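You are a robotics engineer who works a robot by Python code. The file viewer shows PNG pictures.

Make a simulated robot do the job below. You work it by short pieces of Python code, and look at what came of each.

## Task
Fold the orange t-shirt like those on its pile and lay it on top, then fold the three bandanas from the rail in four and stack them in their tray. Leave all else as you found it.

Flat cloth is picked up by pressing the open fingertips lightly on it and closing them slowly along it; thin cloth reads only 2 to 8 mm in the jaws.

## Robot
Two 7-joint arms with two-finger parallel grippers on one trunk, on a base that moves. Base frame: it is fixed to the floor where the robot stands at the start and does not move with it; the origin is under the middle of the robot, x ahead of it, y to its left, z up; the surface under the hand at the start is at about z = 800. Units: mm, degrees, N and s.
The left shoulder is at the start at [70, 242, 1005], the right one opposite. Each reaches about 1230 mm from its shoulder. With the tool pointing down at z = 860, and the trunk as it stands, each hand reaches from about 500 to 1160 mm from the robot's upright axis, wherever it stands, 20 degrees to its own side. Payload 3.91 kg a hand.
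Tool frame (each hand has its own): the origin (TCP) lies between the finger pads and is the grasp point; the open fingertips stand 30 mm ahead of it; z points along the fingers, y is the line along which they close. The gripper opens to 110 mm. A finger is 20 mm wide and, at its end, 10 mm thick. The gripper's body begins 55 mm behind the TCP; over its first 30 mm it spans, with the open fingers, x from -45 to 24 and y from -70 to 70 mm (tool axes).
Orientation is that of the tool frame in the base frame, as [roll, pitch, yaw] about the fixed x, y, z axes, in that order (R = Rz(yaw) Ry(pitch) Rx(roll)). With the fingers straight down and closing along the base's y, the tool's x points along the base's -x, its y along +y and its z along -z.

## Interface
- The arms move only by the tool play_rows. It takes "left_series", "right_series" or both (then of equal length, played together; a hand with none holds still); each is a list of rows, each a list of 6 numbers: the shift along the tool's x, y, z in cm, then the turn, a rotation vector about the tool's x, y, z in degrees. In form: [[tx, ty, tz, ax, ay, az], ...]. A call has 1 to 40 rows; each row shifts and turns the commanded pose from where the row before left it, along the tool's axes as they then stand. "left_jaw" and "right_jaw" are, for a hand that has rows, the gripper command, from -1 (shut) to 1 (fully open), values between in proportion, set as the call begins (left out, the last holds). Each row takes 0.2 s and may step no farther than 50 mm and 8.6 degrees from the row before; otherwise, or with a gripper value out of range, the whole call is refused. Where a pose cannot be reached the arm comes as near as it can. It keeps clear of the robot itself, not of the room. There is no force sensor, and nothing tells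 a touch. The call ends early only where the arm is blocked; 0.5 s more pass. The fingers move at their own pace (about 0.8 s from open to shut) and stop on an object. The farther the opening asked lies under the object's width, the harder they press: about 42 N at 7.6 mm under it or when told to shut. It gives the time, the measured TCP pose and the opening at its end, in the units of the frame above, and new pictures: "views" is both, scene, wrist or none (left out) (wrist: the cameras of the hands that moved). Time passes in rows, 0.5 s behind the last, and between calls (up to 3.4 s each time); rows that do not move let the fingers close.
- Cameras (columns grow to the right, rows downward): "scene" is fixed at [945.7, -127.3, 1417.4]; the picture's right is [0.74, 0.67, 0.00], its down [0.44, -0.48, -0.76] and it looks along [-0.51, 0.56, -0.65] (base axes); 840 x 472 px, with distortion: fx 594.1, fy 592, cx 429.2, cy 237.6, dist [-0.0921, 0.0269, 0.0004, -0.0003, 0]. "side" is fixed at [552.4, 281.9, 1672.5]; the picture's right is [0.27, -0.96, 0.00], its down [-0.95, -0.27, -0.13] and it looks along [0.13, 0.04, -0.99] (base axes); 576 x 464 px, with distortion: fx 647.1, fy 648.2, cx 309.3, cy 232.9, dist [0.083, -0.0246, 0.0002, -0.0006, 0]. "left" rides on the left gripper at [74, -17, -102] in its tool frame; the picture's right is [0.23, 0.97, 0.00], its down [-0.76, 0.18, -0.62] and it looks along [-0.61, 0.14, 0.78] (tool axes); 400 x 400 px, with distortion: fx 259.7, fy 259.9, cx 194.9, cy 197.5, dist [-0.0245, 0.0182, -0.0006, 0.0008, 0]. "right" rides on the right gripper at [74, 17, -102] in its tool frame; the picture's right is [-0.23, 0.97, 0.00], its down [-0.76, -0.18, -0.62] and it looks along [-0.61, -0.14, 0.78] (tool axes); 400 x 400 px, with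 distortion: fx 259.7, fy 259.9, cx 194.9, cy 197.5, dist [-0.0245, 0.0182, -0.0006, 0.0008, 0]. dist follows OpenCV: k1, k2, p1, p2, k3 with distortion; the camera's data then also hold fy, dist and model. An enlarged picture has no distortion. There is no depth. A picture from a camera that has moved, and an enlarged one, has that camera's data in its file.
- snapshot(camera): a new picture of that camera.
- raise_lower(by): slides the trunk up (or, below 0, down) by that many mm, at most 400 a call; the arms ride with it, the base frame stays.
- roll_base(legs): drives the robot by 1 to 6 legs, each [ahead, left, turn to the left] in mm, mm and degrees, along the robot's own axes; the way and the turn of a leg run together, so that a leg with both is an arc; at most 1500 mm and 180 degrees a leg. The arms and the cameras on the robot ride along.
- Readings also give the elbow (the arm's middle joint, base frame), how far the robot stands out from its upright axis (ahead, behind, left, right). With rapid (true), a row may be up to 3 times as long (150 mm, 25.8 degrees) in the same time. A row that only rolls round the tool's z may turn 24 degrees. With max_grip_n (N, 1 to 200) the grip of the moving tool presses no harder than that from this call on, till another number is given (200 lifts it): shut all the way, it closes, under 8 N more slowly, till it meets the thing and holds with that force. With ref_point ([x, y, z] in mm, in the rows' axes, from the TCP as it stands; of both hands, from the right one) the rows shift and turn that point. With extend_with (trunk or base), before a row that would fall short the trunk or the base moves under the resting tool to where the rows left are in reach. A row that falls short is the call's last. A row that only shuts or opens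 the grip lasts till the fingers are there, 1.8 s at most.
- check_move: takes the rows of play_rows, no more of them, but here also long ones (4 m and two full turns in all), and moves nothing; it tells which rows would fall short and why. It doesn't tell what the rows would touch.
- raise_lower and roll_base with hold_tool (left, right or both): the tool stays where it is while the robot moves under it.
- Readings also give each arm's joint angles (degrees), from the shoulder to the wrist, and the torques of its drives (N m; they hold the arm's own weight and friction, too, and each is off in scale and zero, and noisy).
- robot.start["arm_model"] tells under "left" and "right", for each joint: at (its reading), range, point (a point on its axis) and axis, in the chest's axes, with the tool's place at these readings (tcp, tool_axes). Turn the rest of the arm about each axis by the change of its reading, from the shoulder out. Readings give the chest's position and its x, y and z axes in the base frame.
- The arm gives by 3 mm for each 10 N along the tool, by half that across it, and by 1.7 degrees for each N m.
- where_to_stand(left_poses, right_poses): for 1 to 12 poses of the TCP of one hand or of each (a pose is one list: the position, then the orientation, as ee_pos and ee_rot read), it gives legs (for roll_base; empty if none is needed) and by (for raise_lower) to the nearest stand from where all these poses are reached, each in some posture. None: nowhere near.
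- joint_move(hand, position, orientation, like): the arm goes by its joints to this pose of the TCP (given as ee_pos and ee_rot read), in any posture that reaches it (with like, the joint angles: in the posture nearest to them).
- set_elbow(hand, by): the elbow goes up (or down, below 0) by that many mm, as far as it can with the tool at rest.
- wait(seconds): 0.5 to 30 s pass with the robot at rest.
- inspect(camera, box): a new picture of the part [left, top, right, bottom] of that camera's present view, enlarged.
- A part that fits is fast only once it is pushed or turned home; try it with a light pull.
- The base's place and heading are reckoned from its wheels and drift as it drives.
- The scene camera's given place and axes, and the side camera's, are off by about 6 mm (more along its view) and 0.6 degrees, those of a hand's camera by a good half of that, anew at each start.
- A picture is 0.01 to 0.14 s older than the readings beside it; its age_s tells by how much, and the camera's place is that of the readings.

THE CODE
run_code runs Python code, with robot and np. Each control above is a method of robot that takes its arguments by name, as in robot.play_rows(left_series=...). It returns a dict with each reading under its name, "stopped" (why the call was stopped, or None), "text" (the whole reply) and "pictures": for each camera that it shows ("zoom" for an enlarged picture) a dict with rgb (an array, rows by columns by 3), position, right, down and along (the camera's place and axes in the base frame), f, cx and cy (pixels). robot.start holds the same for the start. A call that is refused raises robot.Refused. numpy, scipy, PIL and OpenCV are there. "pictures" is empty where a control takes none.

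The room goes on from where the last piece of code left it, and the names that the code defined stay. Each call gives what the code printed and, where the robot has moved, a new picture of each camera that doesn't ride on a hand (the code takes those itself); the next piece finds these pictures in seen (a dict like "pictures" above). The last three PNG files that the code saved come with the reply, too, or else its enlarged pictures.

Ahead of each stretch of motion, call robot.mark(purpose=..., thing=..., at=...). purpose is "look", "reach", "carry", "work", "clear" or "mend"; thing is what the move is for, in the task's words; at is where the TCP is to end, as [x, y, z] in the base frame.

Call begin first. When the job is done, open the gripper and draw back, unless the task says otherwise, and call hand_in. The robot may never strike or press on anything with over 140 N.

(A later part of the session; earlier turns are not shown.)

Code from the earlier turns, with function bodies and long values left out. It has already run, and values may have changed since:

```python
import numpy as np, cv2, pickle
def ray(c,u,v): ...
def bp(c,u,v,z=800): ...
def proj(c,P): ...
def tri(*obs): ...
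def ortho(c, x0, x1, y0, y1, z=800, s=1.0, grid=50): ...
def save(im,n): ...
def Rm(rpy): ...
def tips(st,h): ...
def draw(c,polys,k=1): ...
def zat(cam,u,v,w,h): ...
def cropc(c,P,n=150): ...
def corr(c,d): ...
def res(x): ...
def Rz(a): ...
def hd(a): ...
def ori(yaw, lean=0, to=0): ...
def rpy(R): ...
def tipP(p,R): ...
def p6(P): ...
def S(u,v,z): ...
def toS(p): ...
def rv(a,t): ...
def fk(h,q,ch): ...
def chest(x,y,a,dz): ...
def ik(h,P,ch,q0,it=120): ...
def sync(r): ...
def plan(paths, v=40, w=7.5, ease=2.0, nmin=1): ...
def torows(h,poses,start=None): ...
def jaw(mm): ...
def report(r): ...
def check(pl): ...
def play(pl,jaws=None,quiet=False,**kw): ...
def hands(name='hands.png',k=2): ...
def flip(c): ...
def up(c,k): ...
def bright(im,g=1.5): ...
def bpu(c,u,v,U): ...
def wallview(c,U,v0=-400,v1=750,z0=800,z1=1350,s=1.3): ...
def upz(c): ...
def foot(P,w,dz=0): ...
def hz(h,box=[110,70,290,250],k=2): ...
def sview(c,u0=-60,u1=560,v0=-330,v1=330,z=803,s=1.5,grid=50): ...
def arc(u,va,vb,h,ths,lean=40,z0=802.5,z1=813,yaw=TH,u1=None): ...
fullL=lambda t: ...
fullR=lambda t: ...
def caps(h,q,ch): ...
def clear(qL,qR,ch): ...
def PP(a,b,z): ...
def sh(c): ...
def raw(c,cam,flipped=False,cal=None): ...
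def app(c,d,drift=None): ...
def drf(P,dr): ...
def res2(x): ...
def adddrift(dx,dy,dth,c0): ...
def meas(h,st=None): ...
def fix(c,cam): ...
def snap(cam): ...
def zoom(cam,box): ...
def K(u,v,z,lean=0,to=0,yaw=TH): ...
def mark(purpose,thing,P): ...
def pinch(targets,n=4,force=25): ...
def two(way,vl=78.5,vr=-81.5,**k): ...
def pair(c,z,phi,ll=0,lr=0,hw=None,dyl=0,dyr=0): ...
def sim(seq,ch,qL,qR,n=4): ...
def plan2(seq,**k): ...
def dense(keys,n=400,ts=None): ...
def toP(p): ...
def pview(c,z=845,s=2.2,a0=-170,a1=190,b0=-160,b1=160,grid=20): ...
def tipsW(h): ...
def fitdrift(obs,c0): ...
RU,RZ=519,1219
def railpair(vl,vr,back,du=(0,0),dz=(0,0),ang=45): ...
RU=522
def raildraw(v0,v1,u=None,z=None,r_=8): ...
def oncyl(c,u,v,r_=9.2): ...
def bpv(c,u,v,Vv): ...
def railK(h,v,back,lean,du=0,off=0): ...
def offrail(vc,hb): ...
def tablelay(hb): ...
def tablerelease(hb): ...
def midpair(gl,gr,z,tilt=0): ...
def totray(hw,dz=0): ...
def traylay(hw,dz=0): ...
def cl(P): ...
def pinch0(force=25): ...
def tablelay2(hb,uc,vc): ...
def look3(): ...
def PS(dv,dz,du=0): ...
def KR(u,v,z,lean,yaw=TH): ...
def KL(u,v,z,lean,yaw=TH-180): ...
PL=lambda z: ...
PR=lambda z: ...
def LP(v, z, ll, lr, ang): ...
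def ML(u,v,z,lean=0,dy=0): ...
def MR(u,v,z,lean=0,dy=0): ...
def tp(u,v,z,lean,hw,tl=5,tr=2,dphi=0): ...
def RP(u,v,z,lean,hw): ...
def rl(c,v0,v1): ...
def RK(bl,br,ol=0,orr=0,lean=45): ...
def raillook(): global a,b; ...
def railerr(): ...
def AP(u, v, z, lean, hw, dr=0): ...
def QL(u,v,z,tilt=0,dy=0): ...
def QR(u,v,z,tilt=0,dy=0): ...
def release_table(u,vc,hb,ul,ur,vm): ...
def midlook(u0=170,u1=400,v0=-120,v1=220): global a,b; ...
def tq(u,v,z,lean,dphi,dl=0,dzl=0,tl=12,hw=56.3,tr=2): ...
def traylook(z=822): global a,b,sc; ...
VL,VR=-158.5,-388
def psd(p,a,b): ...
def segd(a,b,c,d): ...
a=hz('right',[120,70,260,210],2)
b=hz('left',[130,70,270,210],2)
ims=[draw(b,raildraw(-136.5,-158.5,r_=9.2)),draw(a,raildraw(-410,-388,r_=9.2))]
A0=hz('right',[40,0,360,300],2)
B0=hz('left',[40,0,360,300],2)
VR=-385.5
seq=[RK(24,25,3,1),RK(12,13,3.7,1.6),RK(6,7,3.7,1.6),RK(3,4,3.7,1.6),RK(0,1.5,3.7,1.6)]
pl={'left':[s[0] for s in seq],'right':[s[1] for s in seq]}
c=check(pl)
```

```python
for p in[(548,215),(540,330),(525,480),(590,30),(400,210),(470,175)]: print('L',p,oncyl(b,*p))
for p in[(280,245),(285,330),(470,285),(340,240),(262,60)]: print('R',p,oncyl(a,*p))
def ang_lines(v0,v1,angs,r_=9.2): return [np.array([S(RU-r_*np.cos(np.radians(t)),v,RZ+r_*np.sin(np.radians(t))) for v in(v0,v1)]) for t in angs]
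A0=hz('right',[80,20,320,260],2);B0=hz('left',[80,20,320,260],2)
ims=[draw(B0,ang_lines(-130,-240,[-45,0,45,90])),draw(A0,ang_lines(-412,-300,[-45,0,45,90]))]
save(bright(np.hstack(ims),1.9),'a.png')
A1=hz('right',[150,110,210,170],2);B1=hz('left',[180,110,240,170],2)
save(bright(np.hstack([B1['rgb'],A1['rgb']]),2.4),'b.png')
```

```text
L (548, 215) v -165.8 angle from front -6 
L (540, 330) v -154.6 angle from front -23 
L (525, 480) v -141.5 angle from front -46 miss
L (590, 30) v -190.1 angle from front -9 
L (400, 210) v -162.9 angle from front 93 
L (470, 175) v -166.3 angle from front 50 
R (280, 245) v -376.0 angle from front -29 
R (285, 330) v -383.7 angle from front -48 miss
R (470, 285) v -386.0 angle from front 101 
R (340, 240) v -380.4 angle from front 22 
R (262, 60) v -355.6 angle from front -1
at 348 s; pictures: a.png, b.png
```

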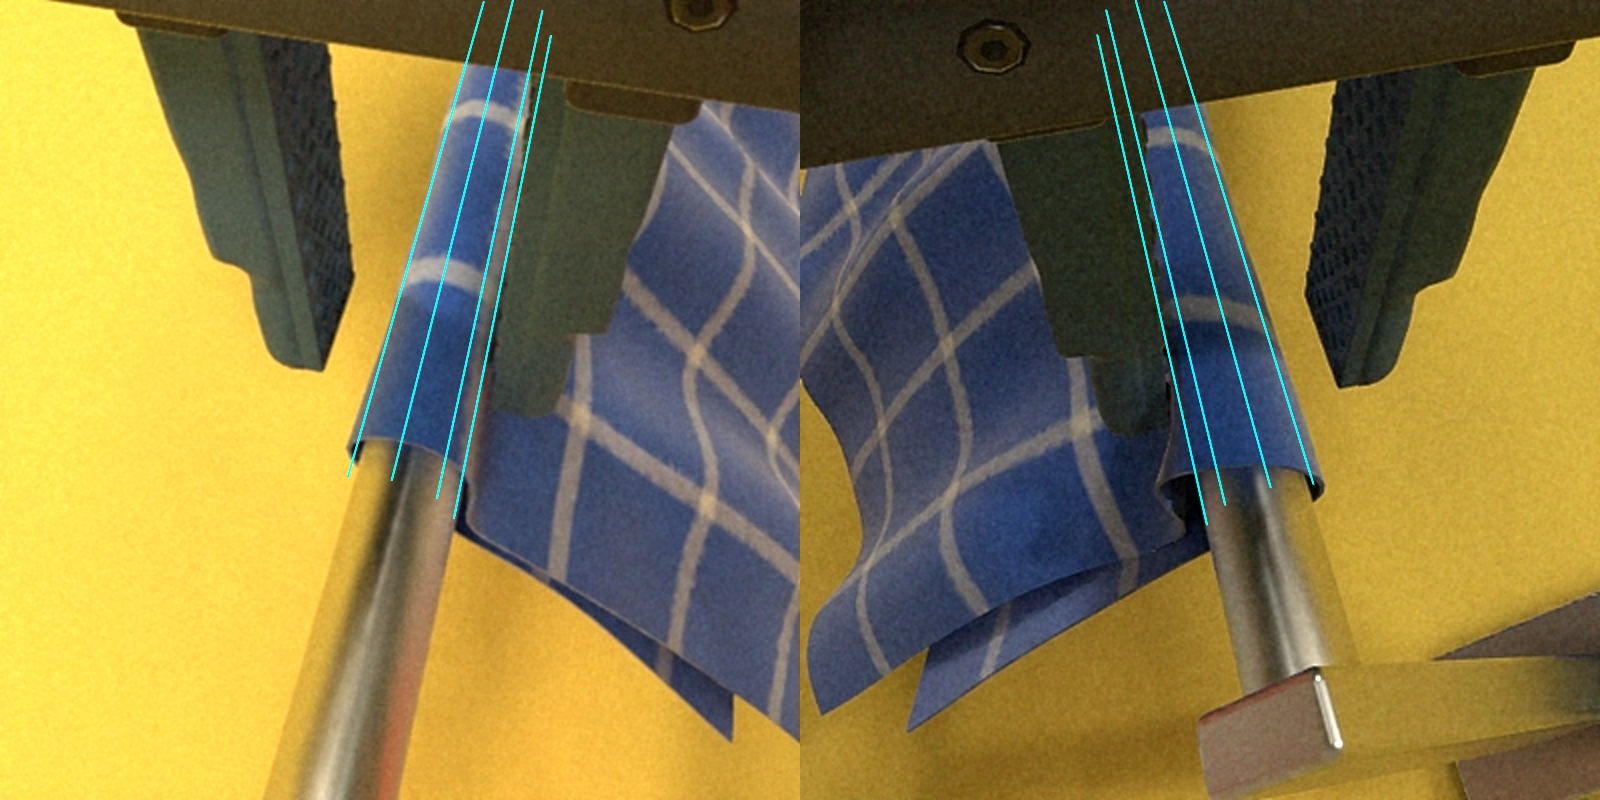

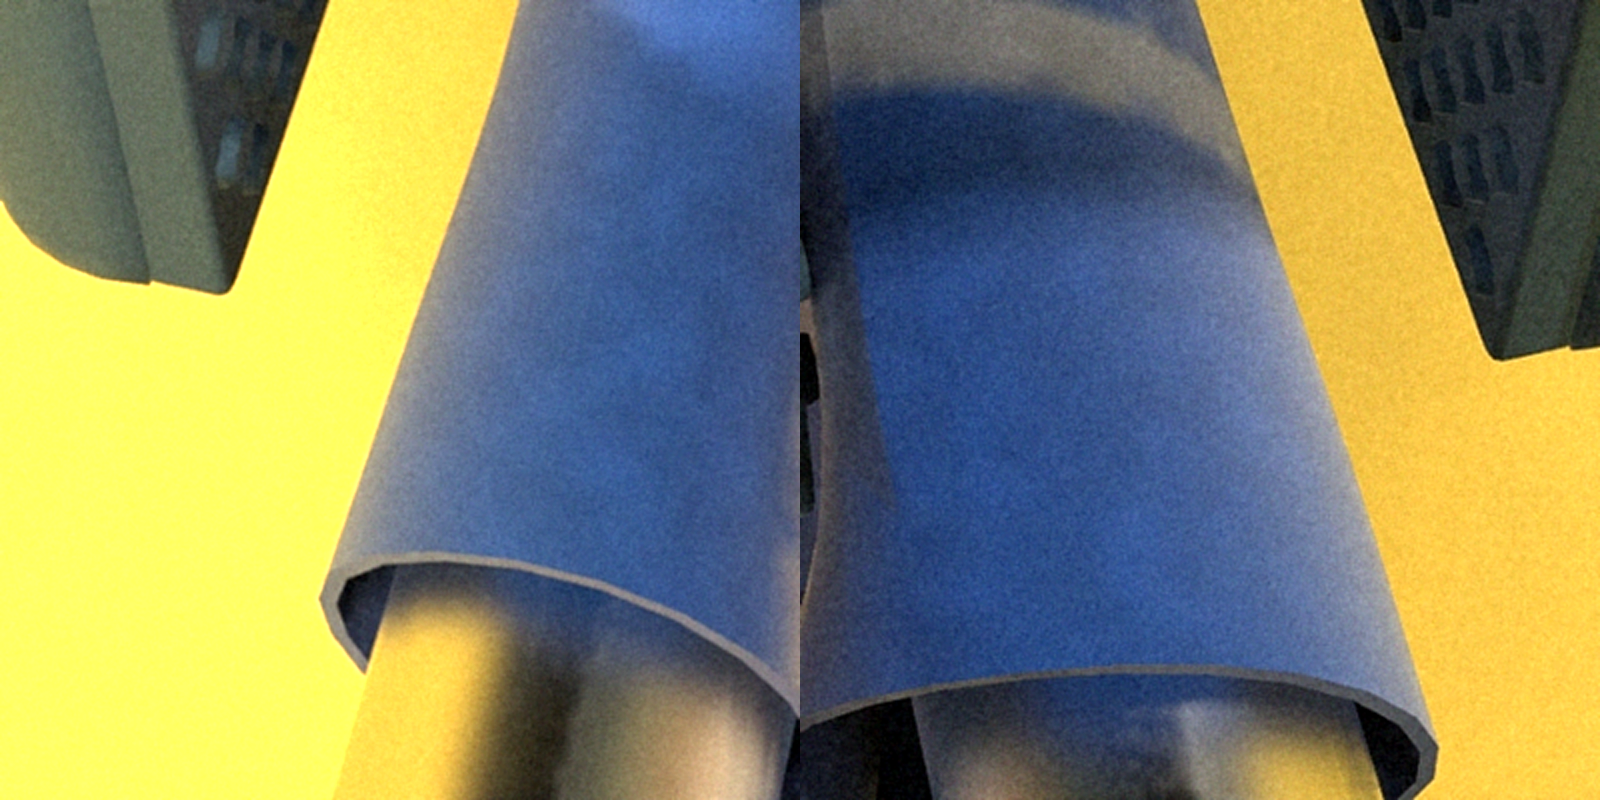

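```python
seq=[RK(0,1.5,3.7,4.2),RK(0,1.5,3.7,4.2),RK(1,4,3.7,4.2),RK(2,6,3.7,4.2),RK(2,6,3.7,4.2),RK(2,6,-1,-2),RK(2,6,-4.2,-6)]
pl={'left':[s[0] for s in seq],'right':[s[1] for s in seq]}
c=check(pl)
if 'every row' in c['text']:
    mark('work','blue bandana',seq[-1][0])
    play(pl)
railerr();raillook()
A0=hz('right',[80,20,320,260],2);B0=hz('left',[80,20,320,260],2)
ims=[draw(B0,ang_lines(-130,-240,[-45,0,45,90])),draw(A0,ang_lines(-412,-300,[-45,0,45,90]))]
save(bright(np.hstack(ims),1.9),'b.png')
```

```text
7 rows: every row is in reach
t 350.6 stopped None
  left tip [1033.8  233.6 1217. ] err [ 0.6  0.2 -0.4] 0.3 w 26.9 q [ 101.  -13. -101.   75.   59.  -64.  -12.] elb [559.0, 615.0, 1463.0]
  right tip [1058.8    7.4 1218.9] err [ 2.8 -0.  -0.2] 0.3 w 26.9 q [ 86.  92. -84. 116.  54. -62. -34.] elb [577.0, -383.0, 1374.0]
left back 1.3 off -4.1 v -158.3 w 26.9
right back 3.9 off -4.1 v -385.8 w 26.9
at 351 s; pictures: scene, side, a.png, b.png
```

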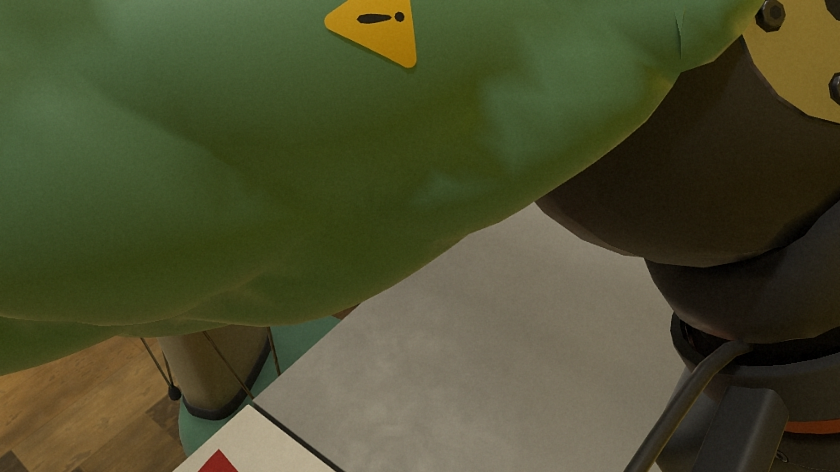

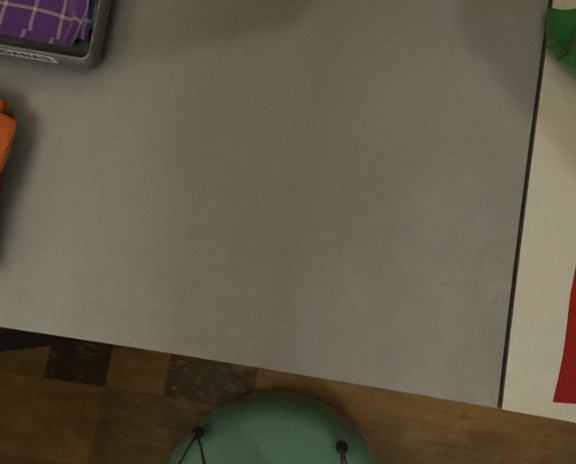

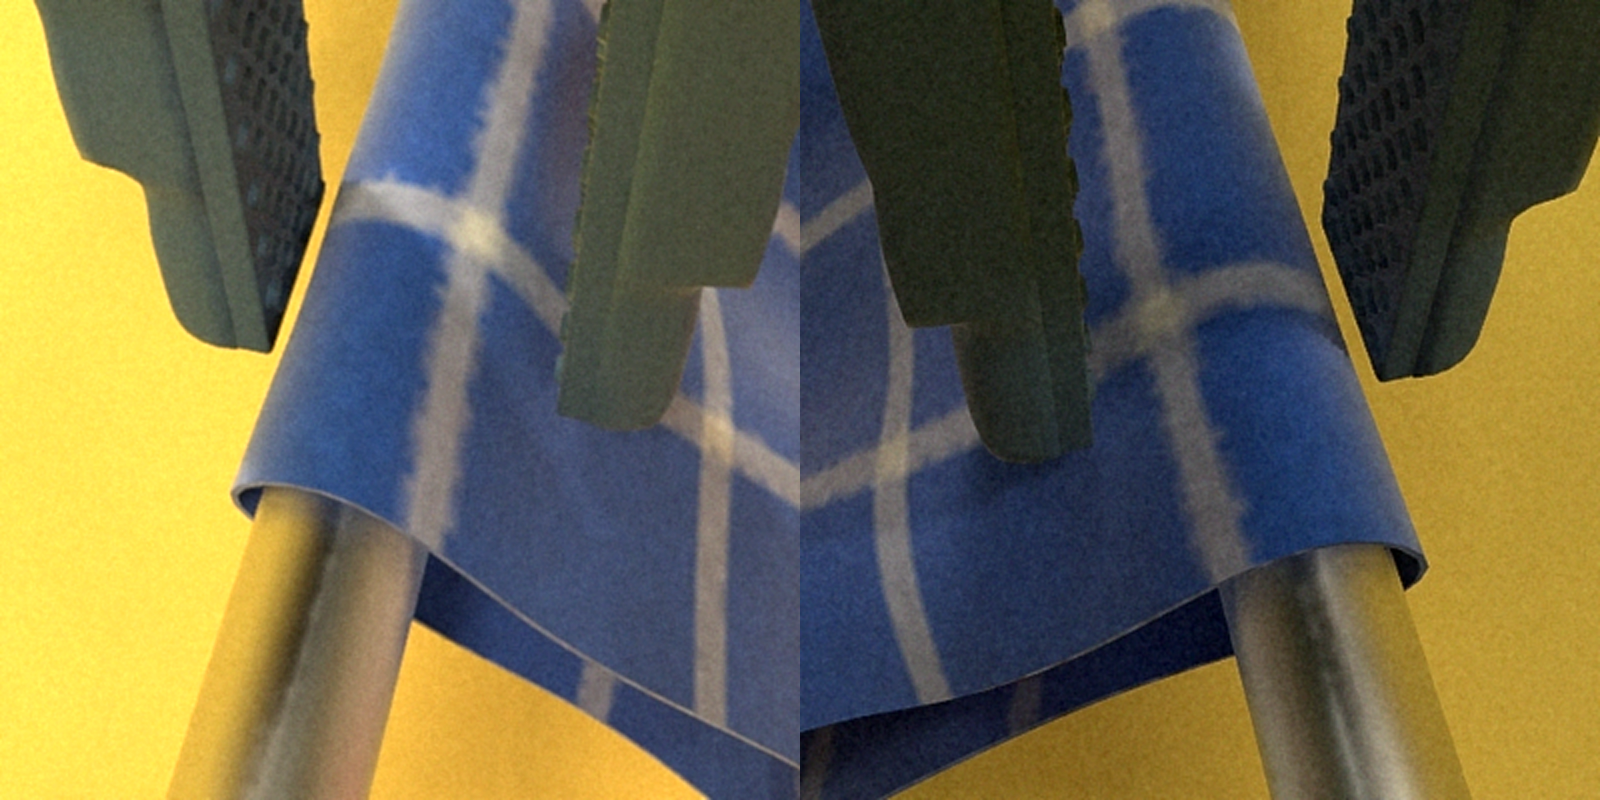

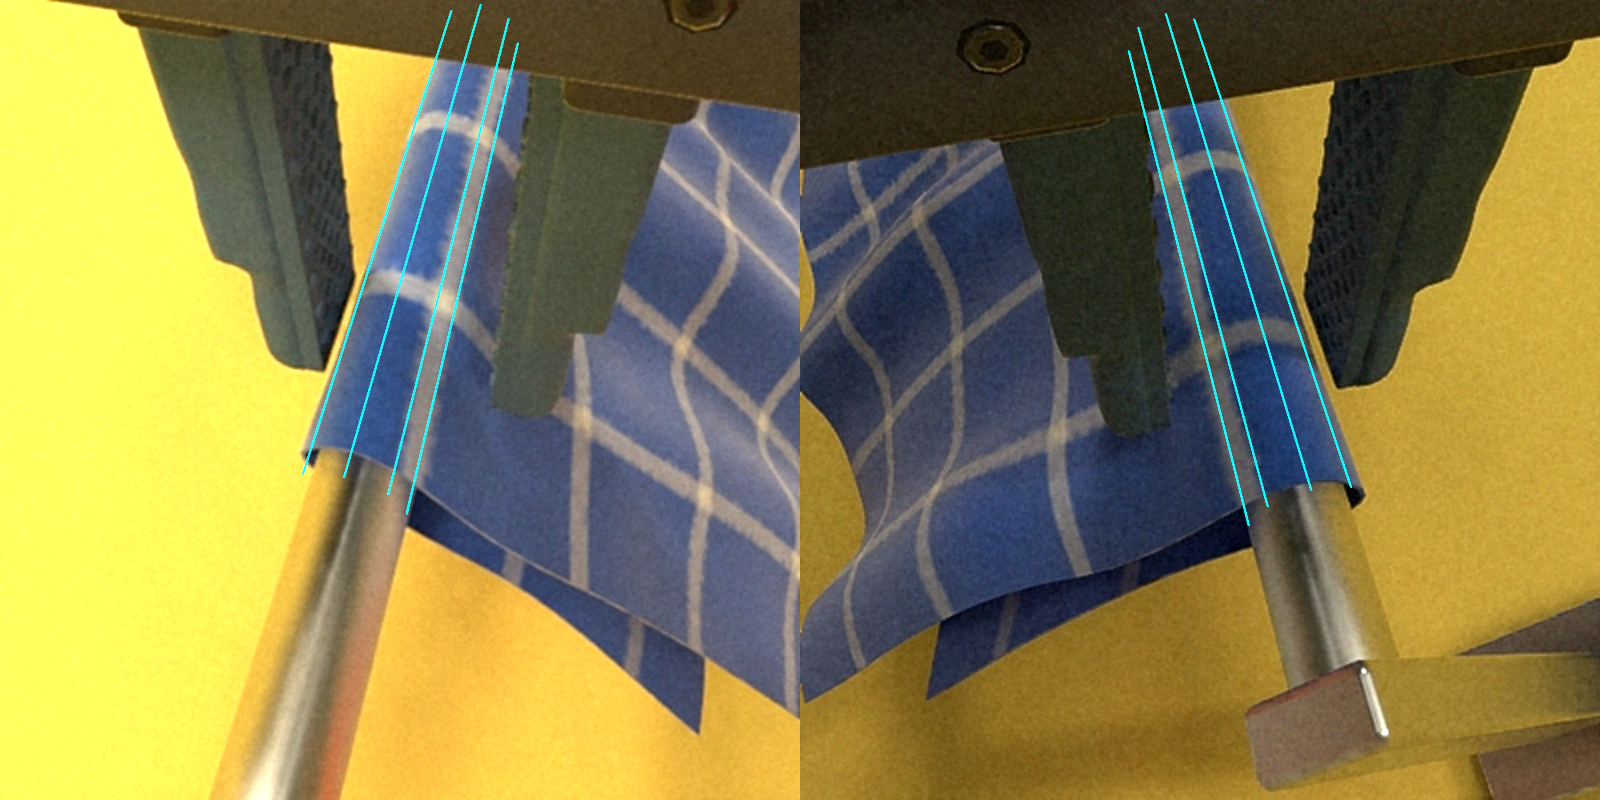

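```python
for p in[(478,235),(440,450),(525,50)]: print('L',p,oncyl(b,*p))
for p in[(355,318),(405,480),(295,22)]: print('R',p,oncyl(a,*p))
seq=[RK(1.5,5,-4.2,-7.3),RK(0.5,3.5,-4.5,-7.3),RK(0,2,-5.3,-7.3),RK(-1,0.7,-5.6,-7.3)]
pl={'left':[s[0] for s in seq],'right':[s[1] for s in seq]}
mark('work','blue bandana',seq[-1][0])
play(pl)
railerr();raillook()
A0=hz('right',[80,20,320,260],2);B0=hz('left',[80,20,320,260],2)
ims=[draw(B0,ang_lines(-130,-240,[-45,0,45,90])),draw(A0,ang_lines(-412,-300,[-45,0,45,90]))]
save(bright(np.hstack(ims),1.9),'b.png')
```

```text
L (478, 235) v -164.8 angle from front -11 
L (440, 450) v -142.7 angle from front -27 
L (525, 50) v -189.5 angle from front -12 
R (355, 318) v -381.6 angle from front -36 
R (405, 480) v -400.4 angle from front -23 
R (295, 22) v -344.4 angle from front -13 
t 352.2 stopped None
  left tip [1035.2  232.7 1213.3] err [ 0.9 -0.9 -0.9] 0.3 w 26.9 q [ 101.  -13. -102.   75.   59.  -64.  -12.] elb [560.0, 613.0, 1461.0]
  right tip [1061.1    7.1 1214.7] err [ 2.3 -0.7  0.3] 0.3 w 26.9 q [ 85.  92. -85. 116.  54. -61. -34.] elb [578.0, -382.0, 1373.0]
left back -2.2 off -5.8 v -159.4 w 26.9
right back -0.7 off -5.4 v -386.4 w 26.9
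at 353 s; pictures: scene, side, a.png, b.png
```

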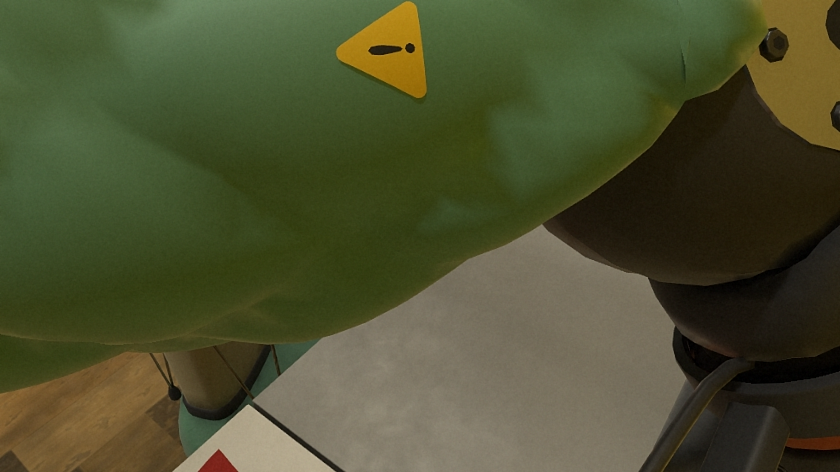

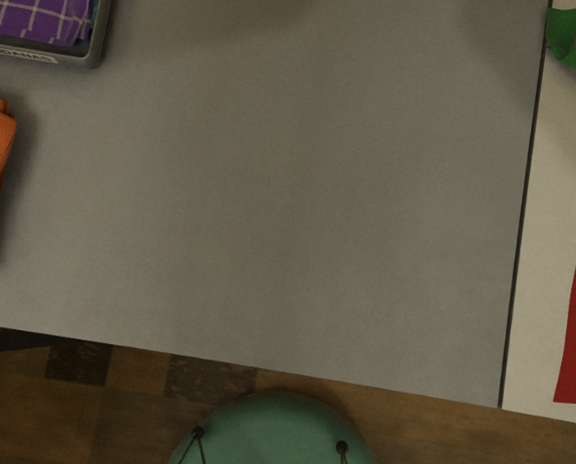

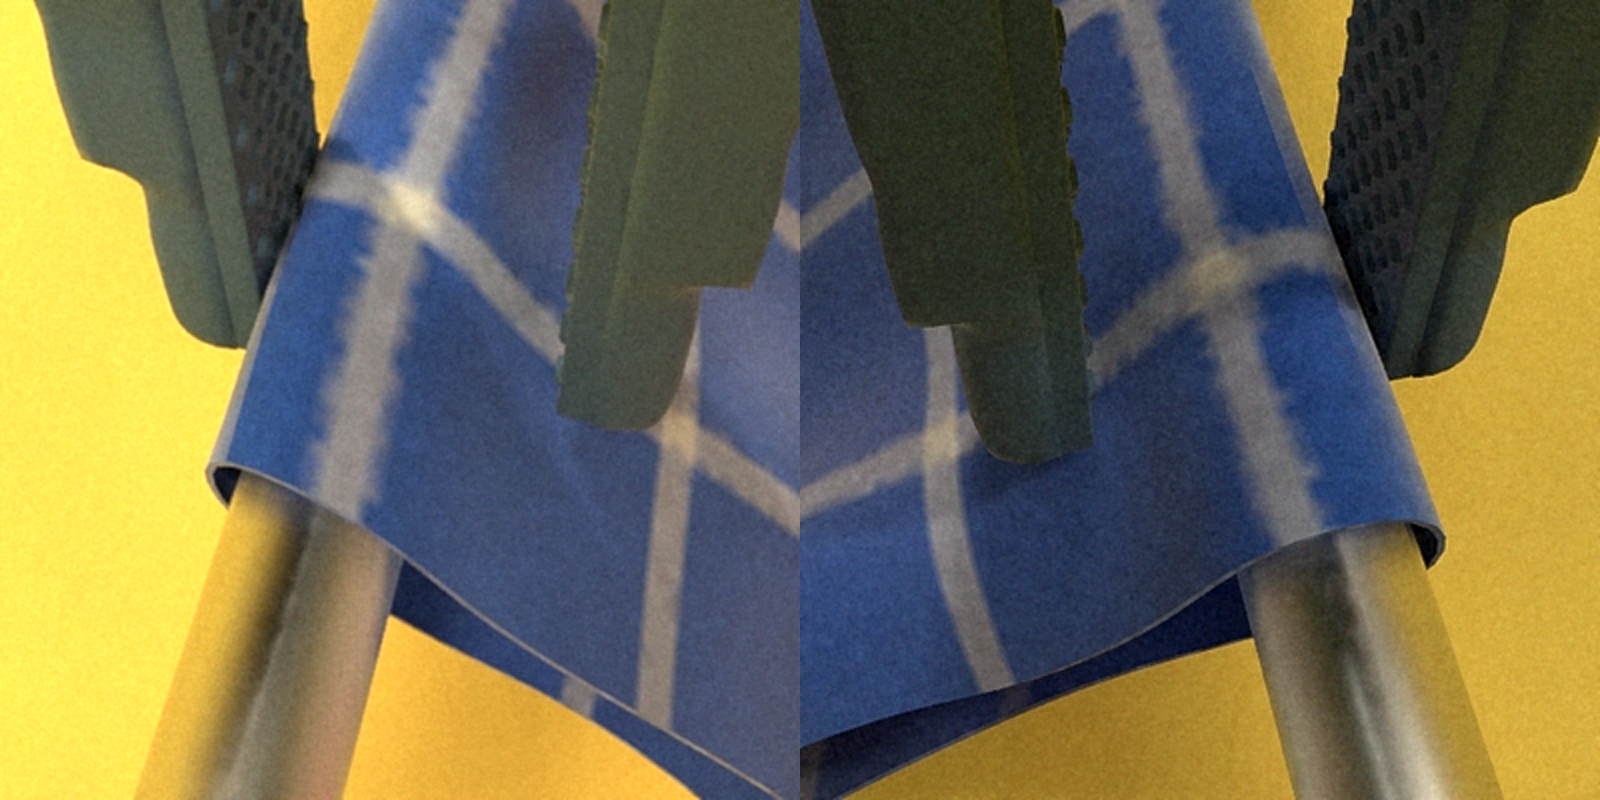

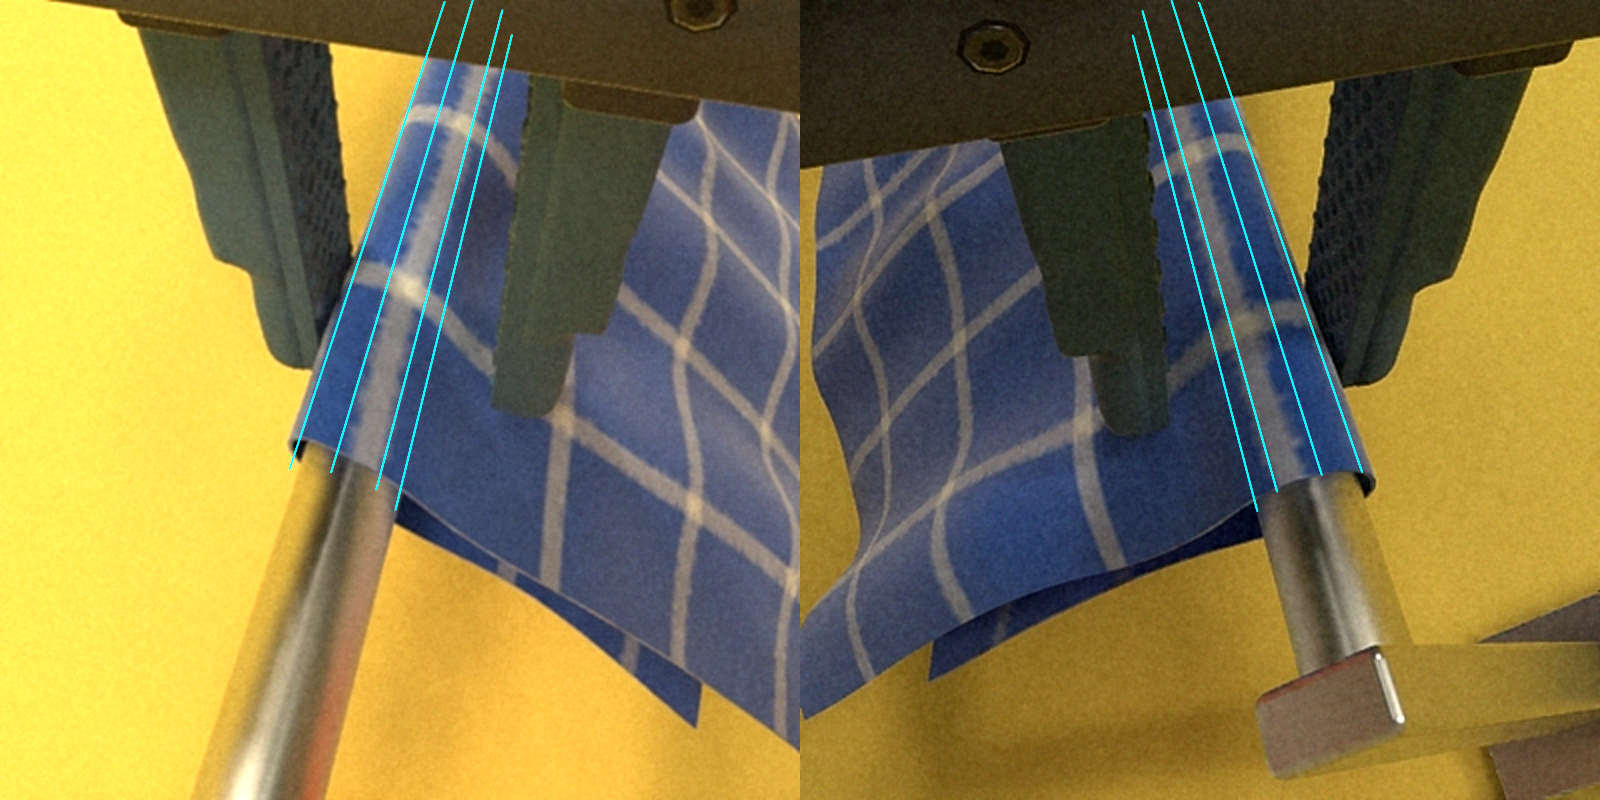

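```python
seq=[RK(-1,0.7,-2,-3.5),RK(-1,0.7,2,0.5),RK(-2.2,-0.5,2.8,1.2),RK(-3.3,-1.6,2.8,1.2)]
pl={'left':[s[0] for s in seq],'right':[s[1] for s in seq]}
mark('reach','blue bandana',seq[-1][0])
play(pl)
railerr();raillook()
A0=hz('right',[80,20,320,260],2);B0=hz('left',[80,20,320,260],2)
ims=[draw(B0,ang_lines(-130,-240,[-45,0,45,90])),draw(A0,ang_lines(-412,-300,[-45,0,45,90]))]
save(bright(np.hstack(ims),1.9),'b.png')
```

```text
t 354.0 stopped None
  left tip [1042.7  233.8 1217.6] err [ 0.9 -0.6 -1. ] 0.3 w 26.9 q [ 101.  -14. -102.   74.   60.  -63.  -13.] elb [560.0, 609.0, 1464.0]
  right tip [1068.2    8.5 1218.5] err [ 2.  -0.2 -0.2] 0.2 w 26.9 q [ 85.  91. -84. 115.  54. -62. -34.] elb [584.0, -379.0, 1374.0]
left back -4.6 off 2.6 v -159.1 w 26.9
right back -3.1 off 2.4 v -385.9 w 26.9
at 355 s; pictures: scene, side, a.png, b.png
```

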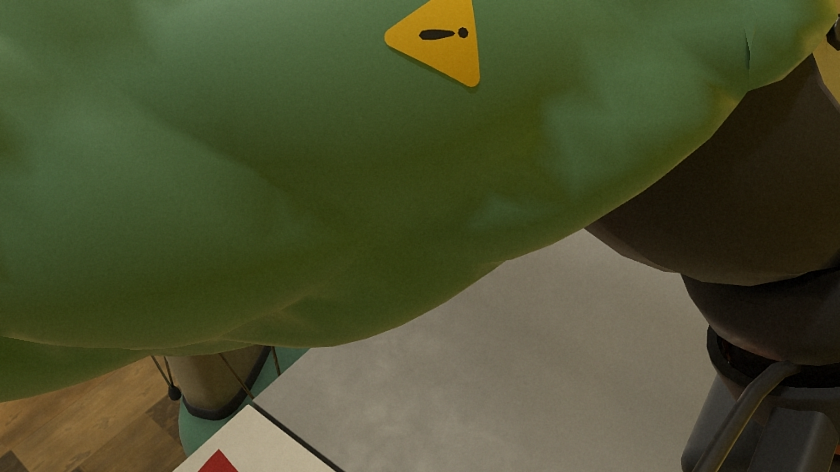

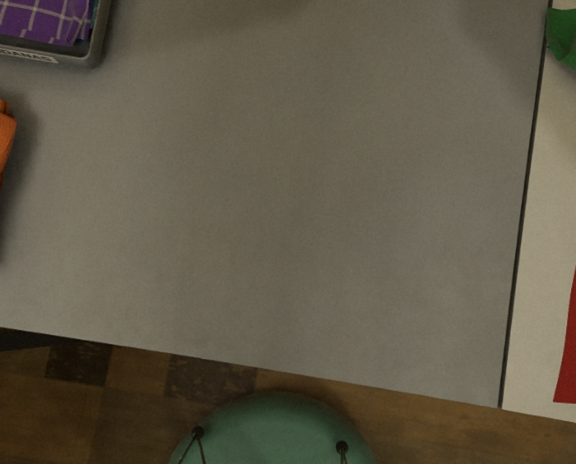

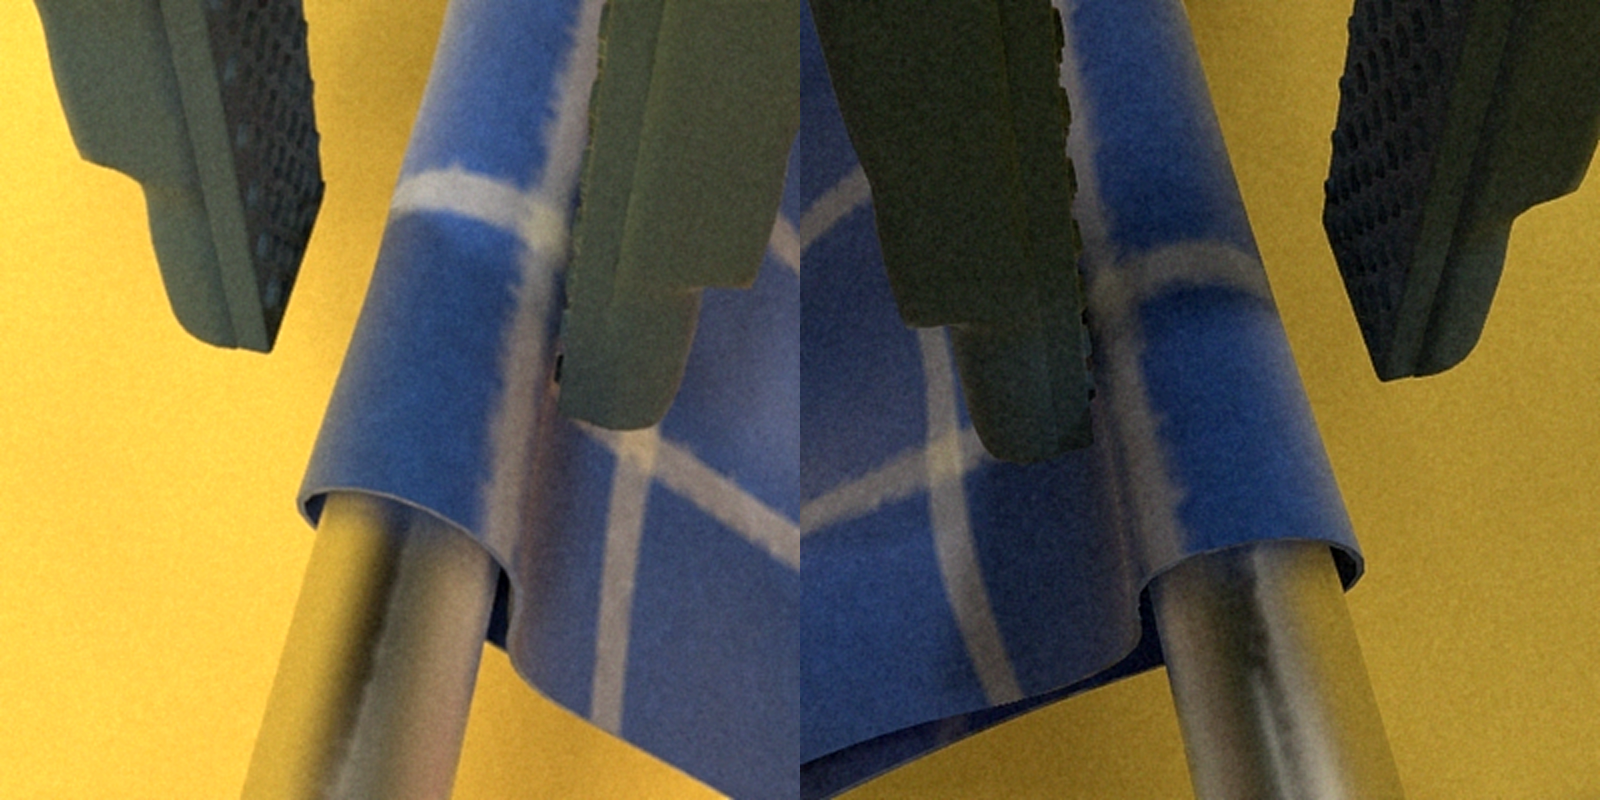

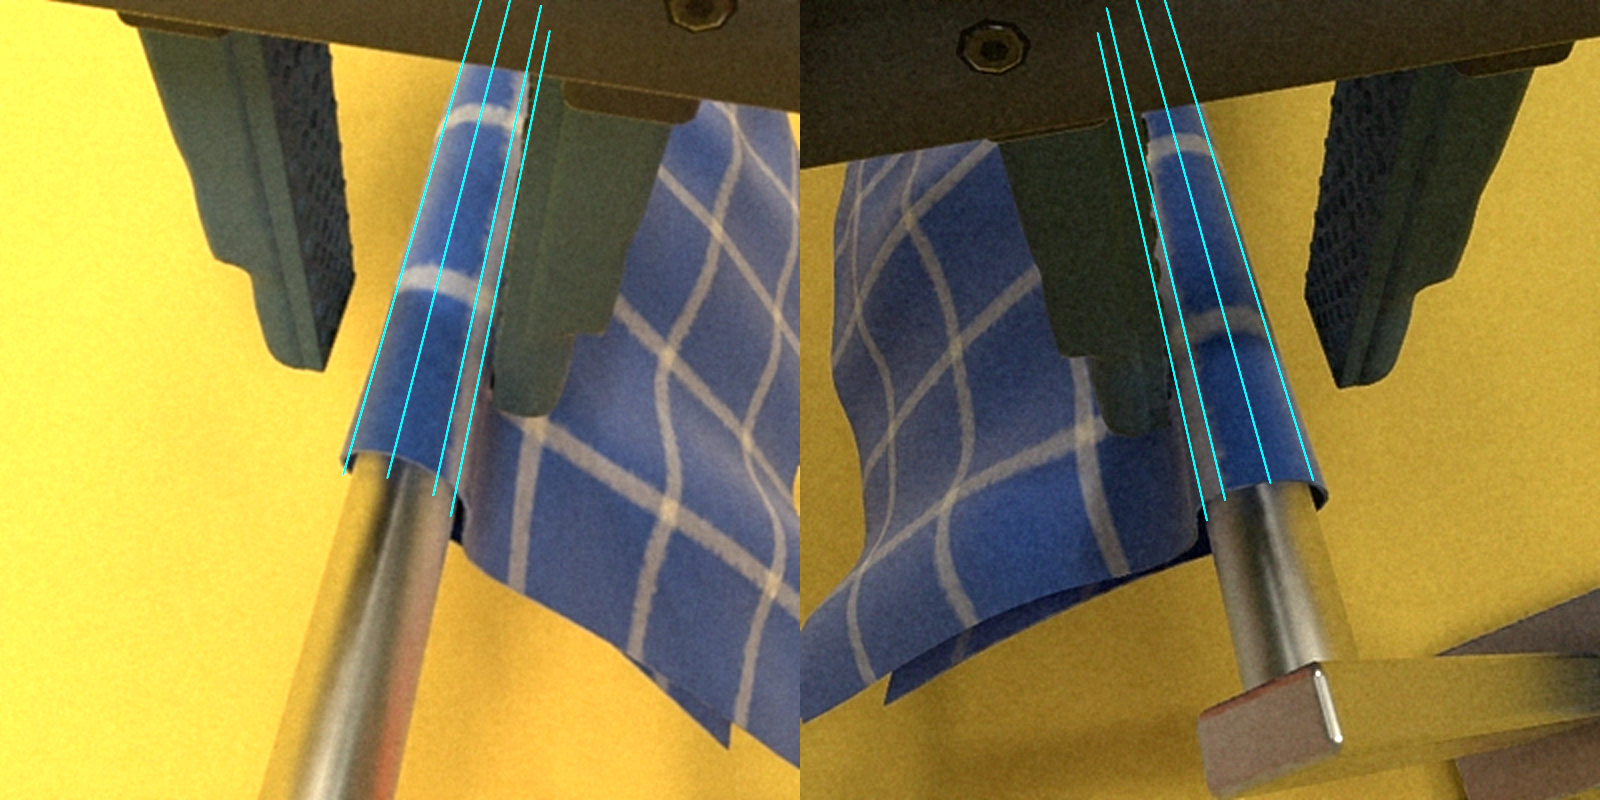

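```python
seq=[RK(-3.3,-1.6,1.5,-0.2),RK(-3.3,-1.6,0.2,-1.4),RK(-3.3,-1.6,0.2,-1.4),RK(-3.3,-1.6,0.2,-1.4),RK(-3.3,-1.6,0.2,-1.4)]
seq+=[RK(b_,b_+d_,0.2,-1.4) for b_,d_ in((-1,1.3),(2,1),(3.5,1),(4.5,1),(5.5,1))]
pl={'left':[s[0] for s in seq],'right':[s[1] for s in seq]}
mark('work','blue bandana',seq[-1][0])
play(pl,{'left':0,'right':0},max_grip_n=10)
railerr();raillook()
```

```text
t 357.8 stopped None
  left tip [1032.2  231.9 1222.3] err [-1.5 -1.6 -0.6] 0.4 w 16.4 q [ 101.  -13. -101.   75.   60.  -64.  -12.] elb [559.0, 614.0, 1468.0]
  right tip [1061.     6.9 1219.7] err [ 2.2 -0.9 -2.8] 0.2 w 17.9 q [ 85.  92. -84. 116.  54. -62. -34.] elb [579.0, -381.0, 1375.0]
left back 6.2 off -1.6 v -159.8 w 16.4
right back 3.0 off -1.9 v -386.7 w 17.9
at 358 s; pictures: scene, side, a.png
```

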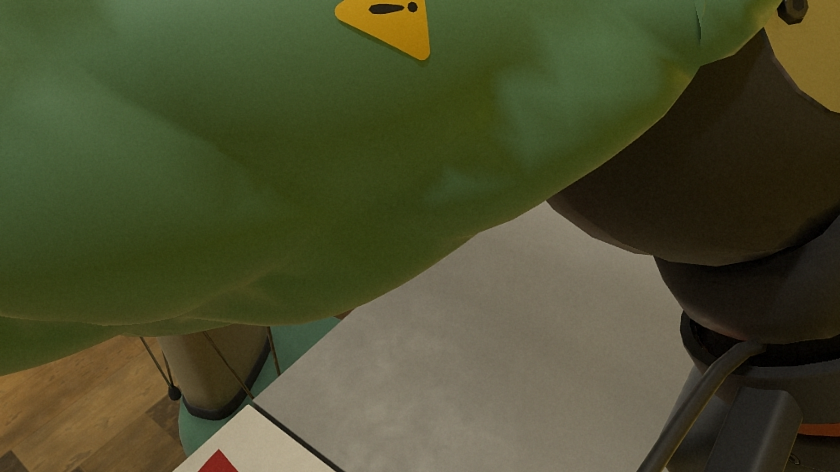

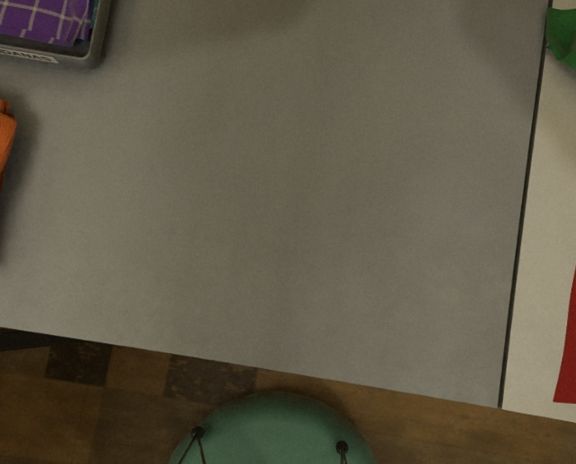

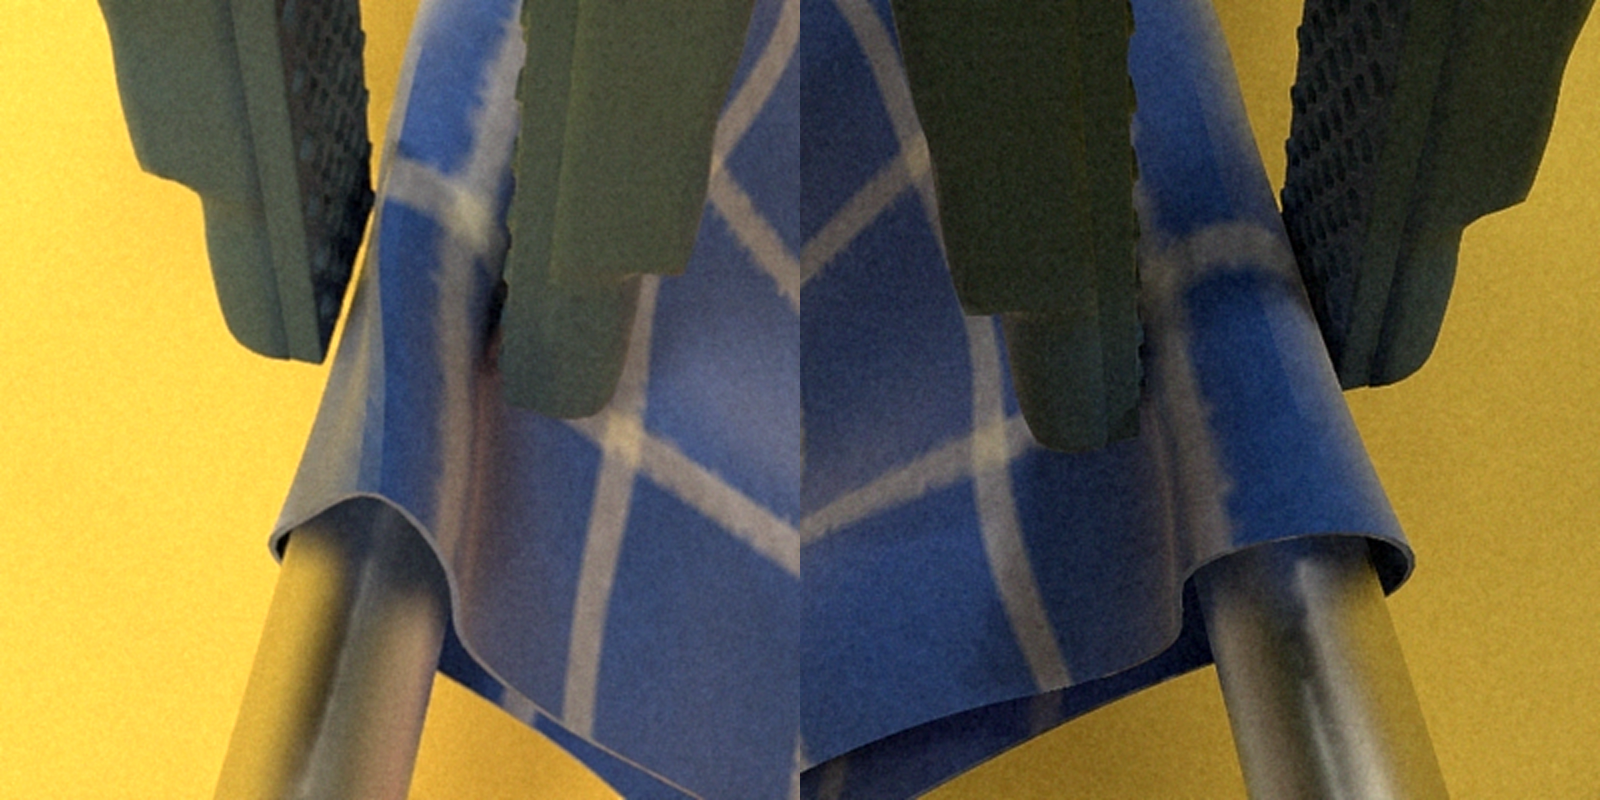

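```python
r_=robot.snapshot(camera='left');print({k:v for k,v in r_.items() if k not in('pictures',)}.get('text')[:900])
raillook()
```

```text
taken
at 362 s; pictures: a.png
```

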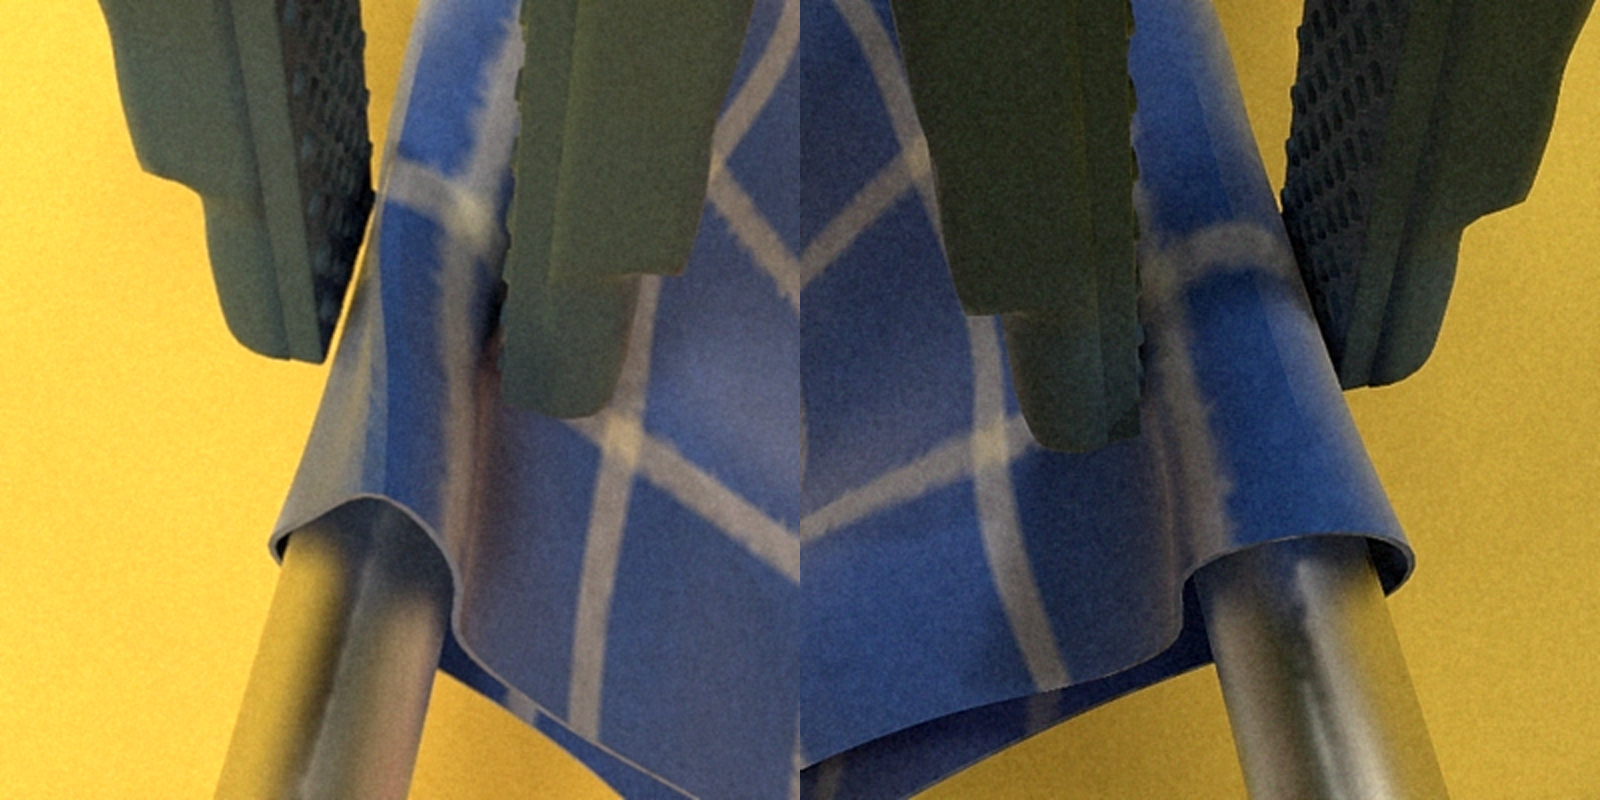

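```python
seq=[RK(5.5,7.5,0.6,-0.8),RK(6,8.3,0.6,-0.8),RK(6.5,9,0.6,-0.8),RK(7,9.5,0.6,-0.8),RK(7,9.5,0.6,-0.8)]
pl={'left':[s[0] for s in seq],'right':[s[1] for s in seq]}
mark('work','blue bandana',seq[-1][0])
play(pl,{'left':0,'right':0},max_grip_n=25)
railerr();raillook()
```

```text
t 363.9 stopped None
  left tip [1032.6  232.5 1230.4] err [-0.7 -0.7  5.8] 0.8 w 2.3 q [ 101.  -13. -101.   75.   59.  -63.  -12.] elb [559.0, 614.0, 1469.0]
  right tip [1058.9    7.7 1231.9] err [1.4 0.  6.3] 1.0 w 2.0 q [ 85.  92. -83. 116.  54. -62. -34.] elb [579.0, -382.0, 1376.0]
left back 11.7 off 4.5 v -159.2 w 2.3
right back 13.0 off 5.2 v -385.6 w 2.0
at 364 s; pictures: scene, side, a.png
```

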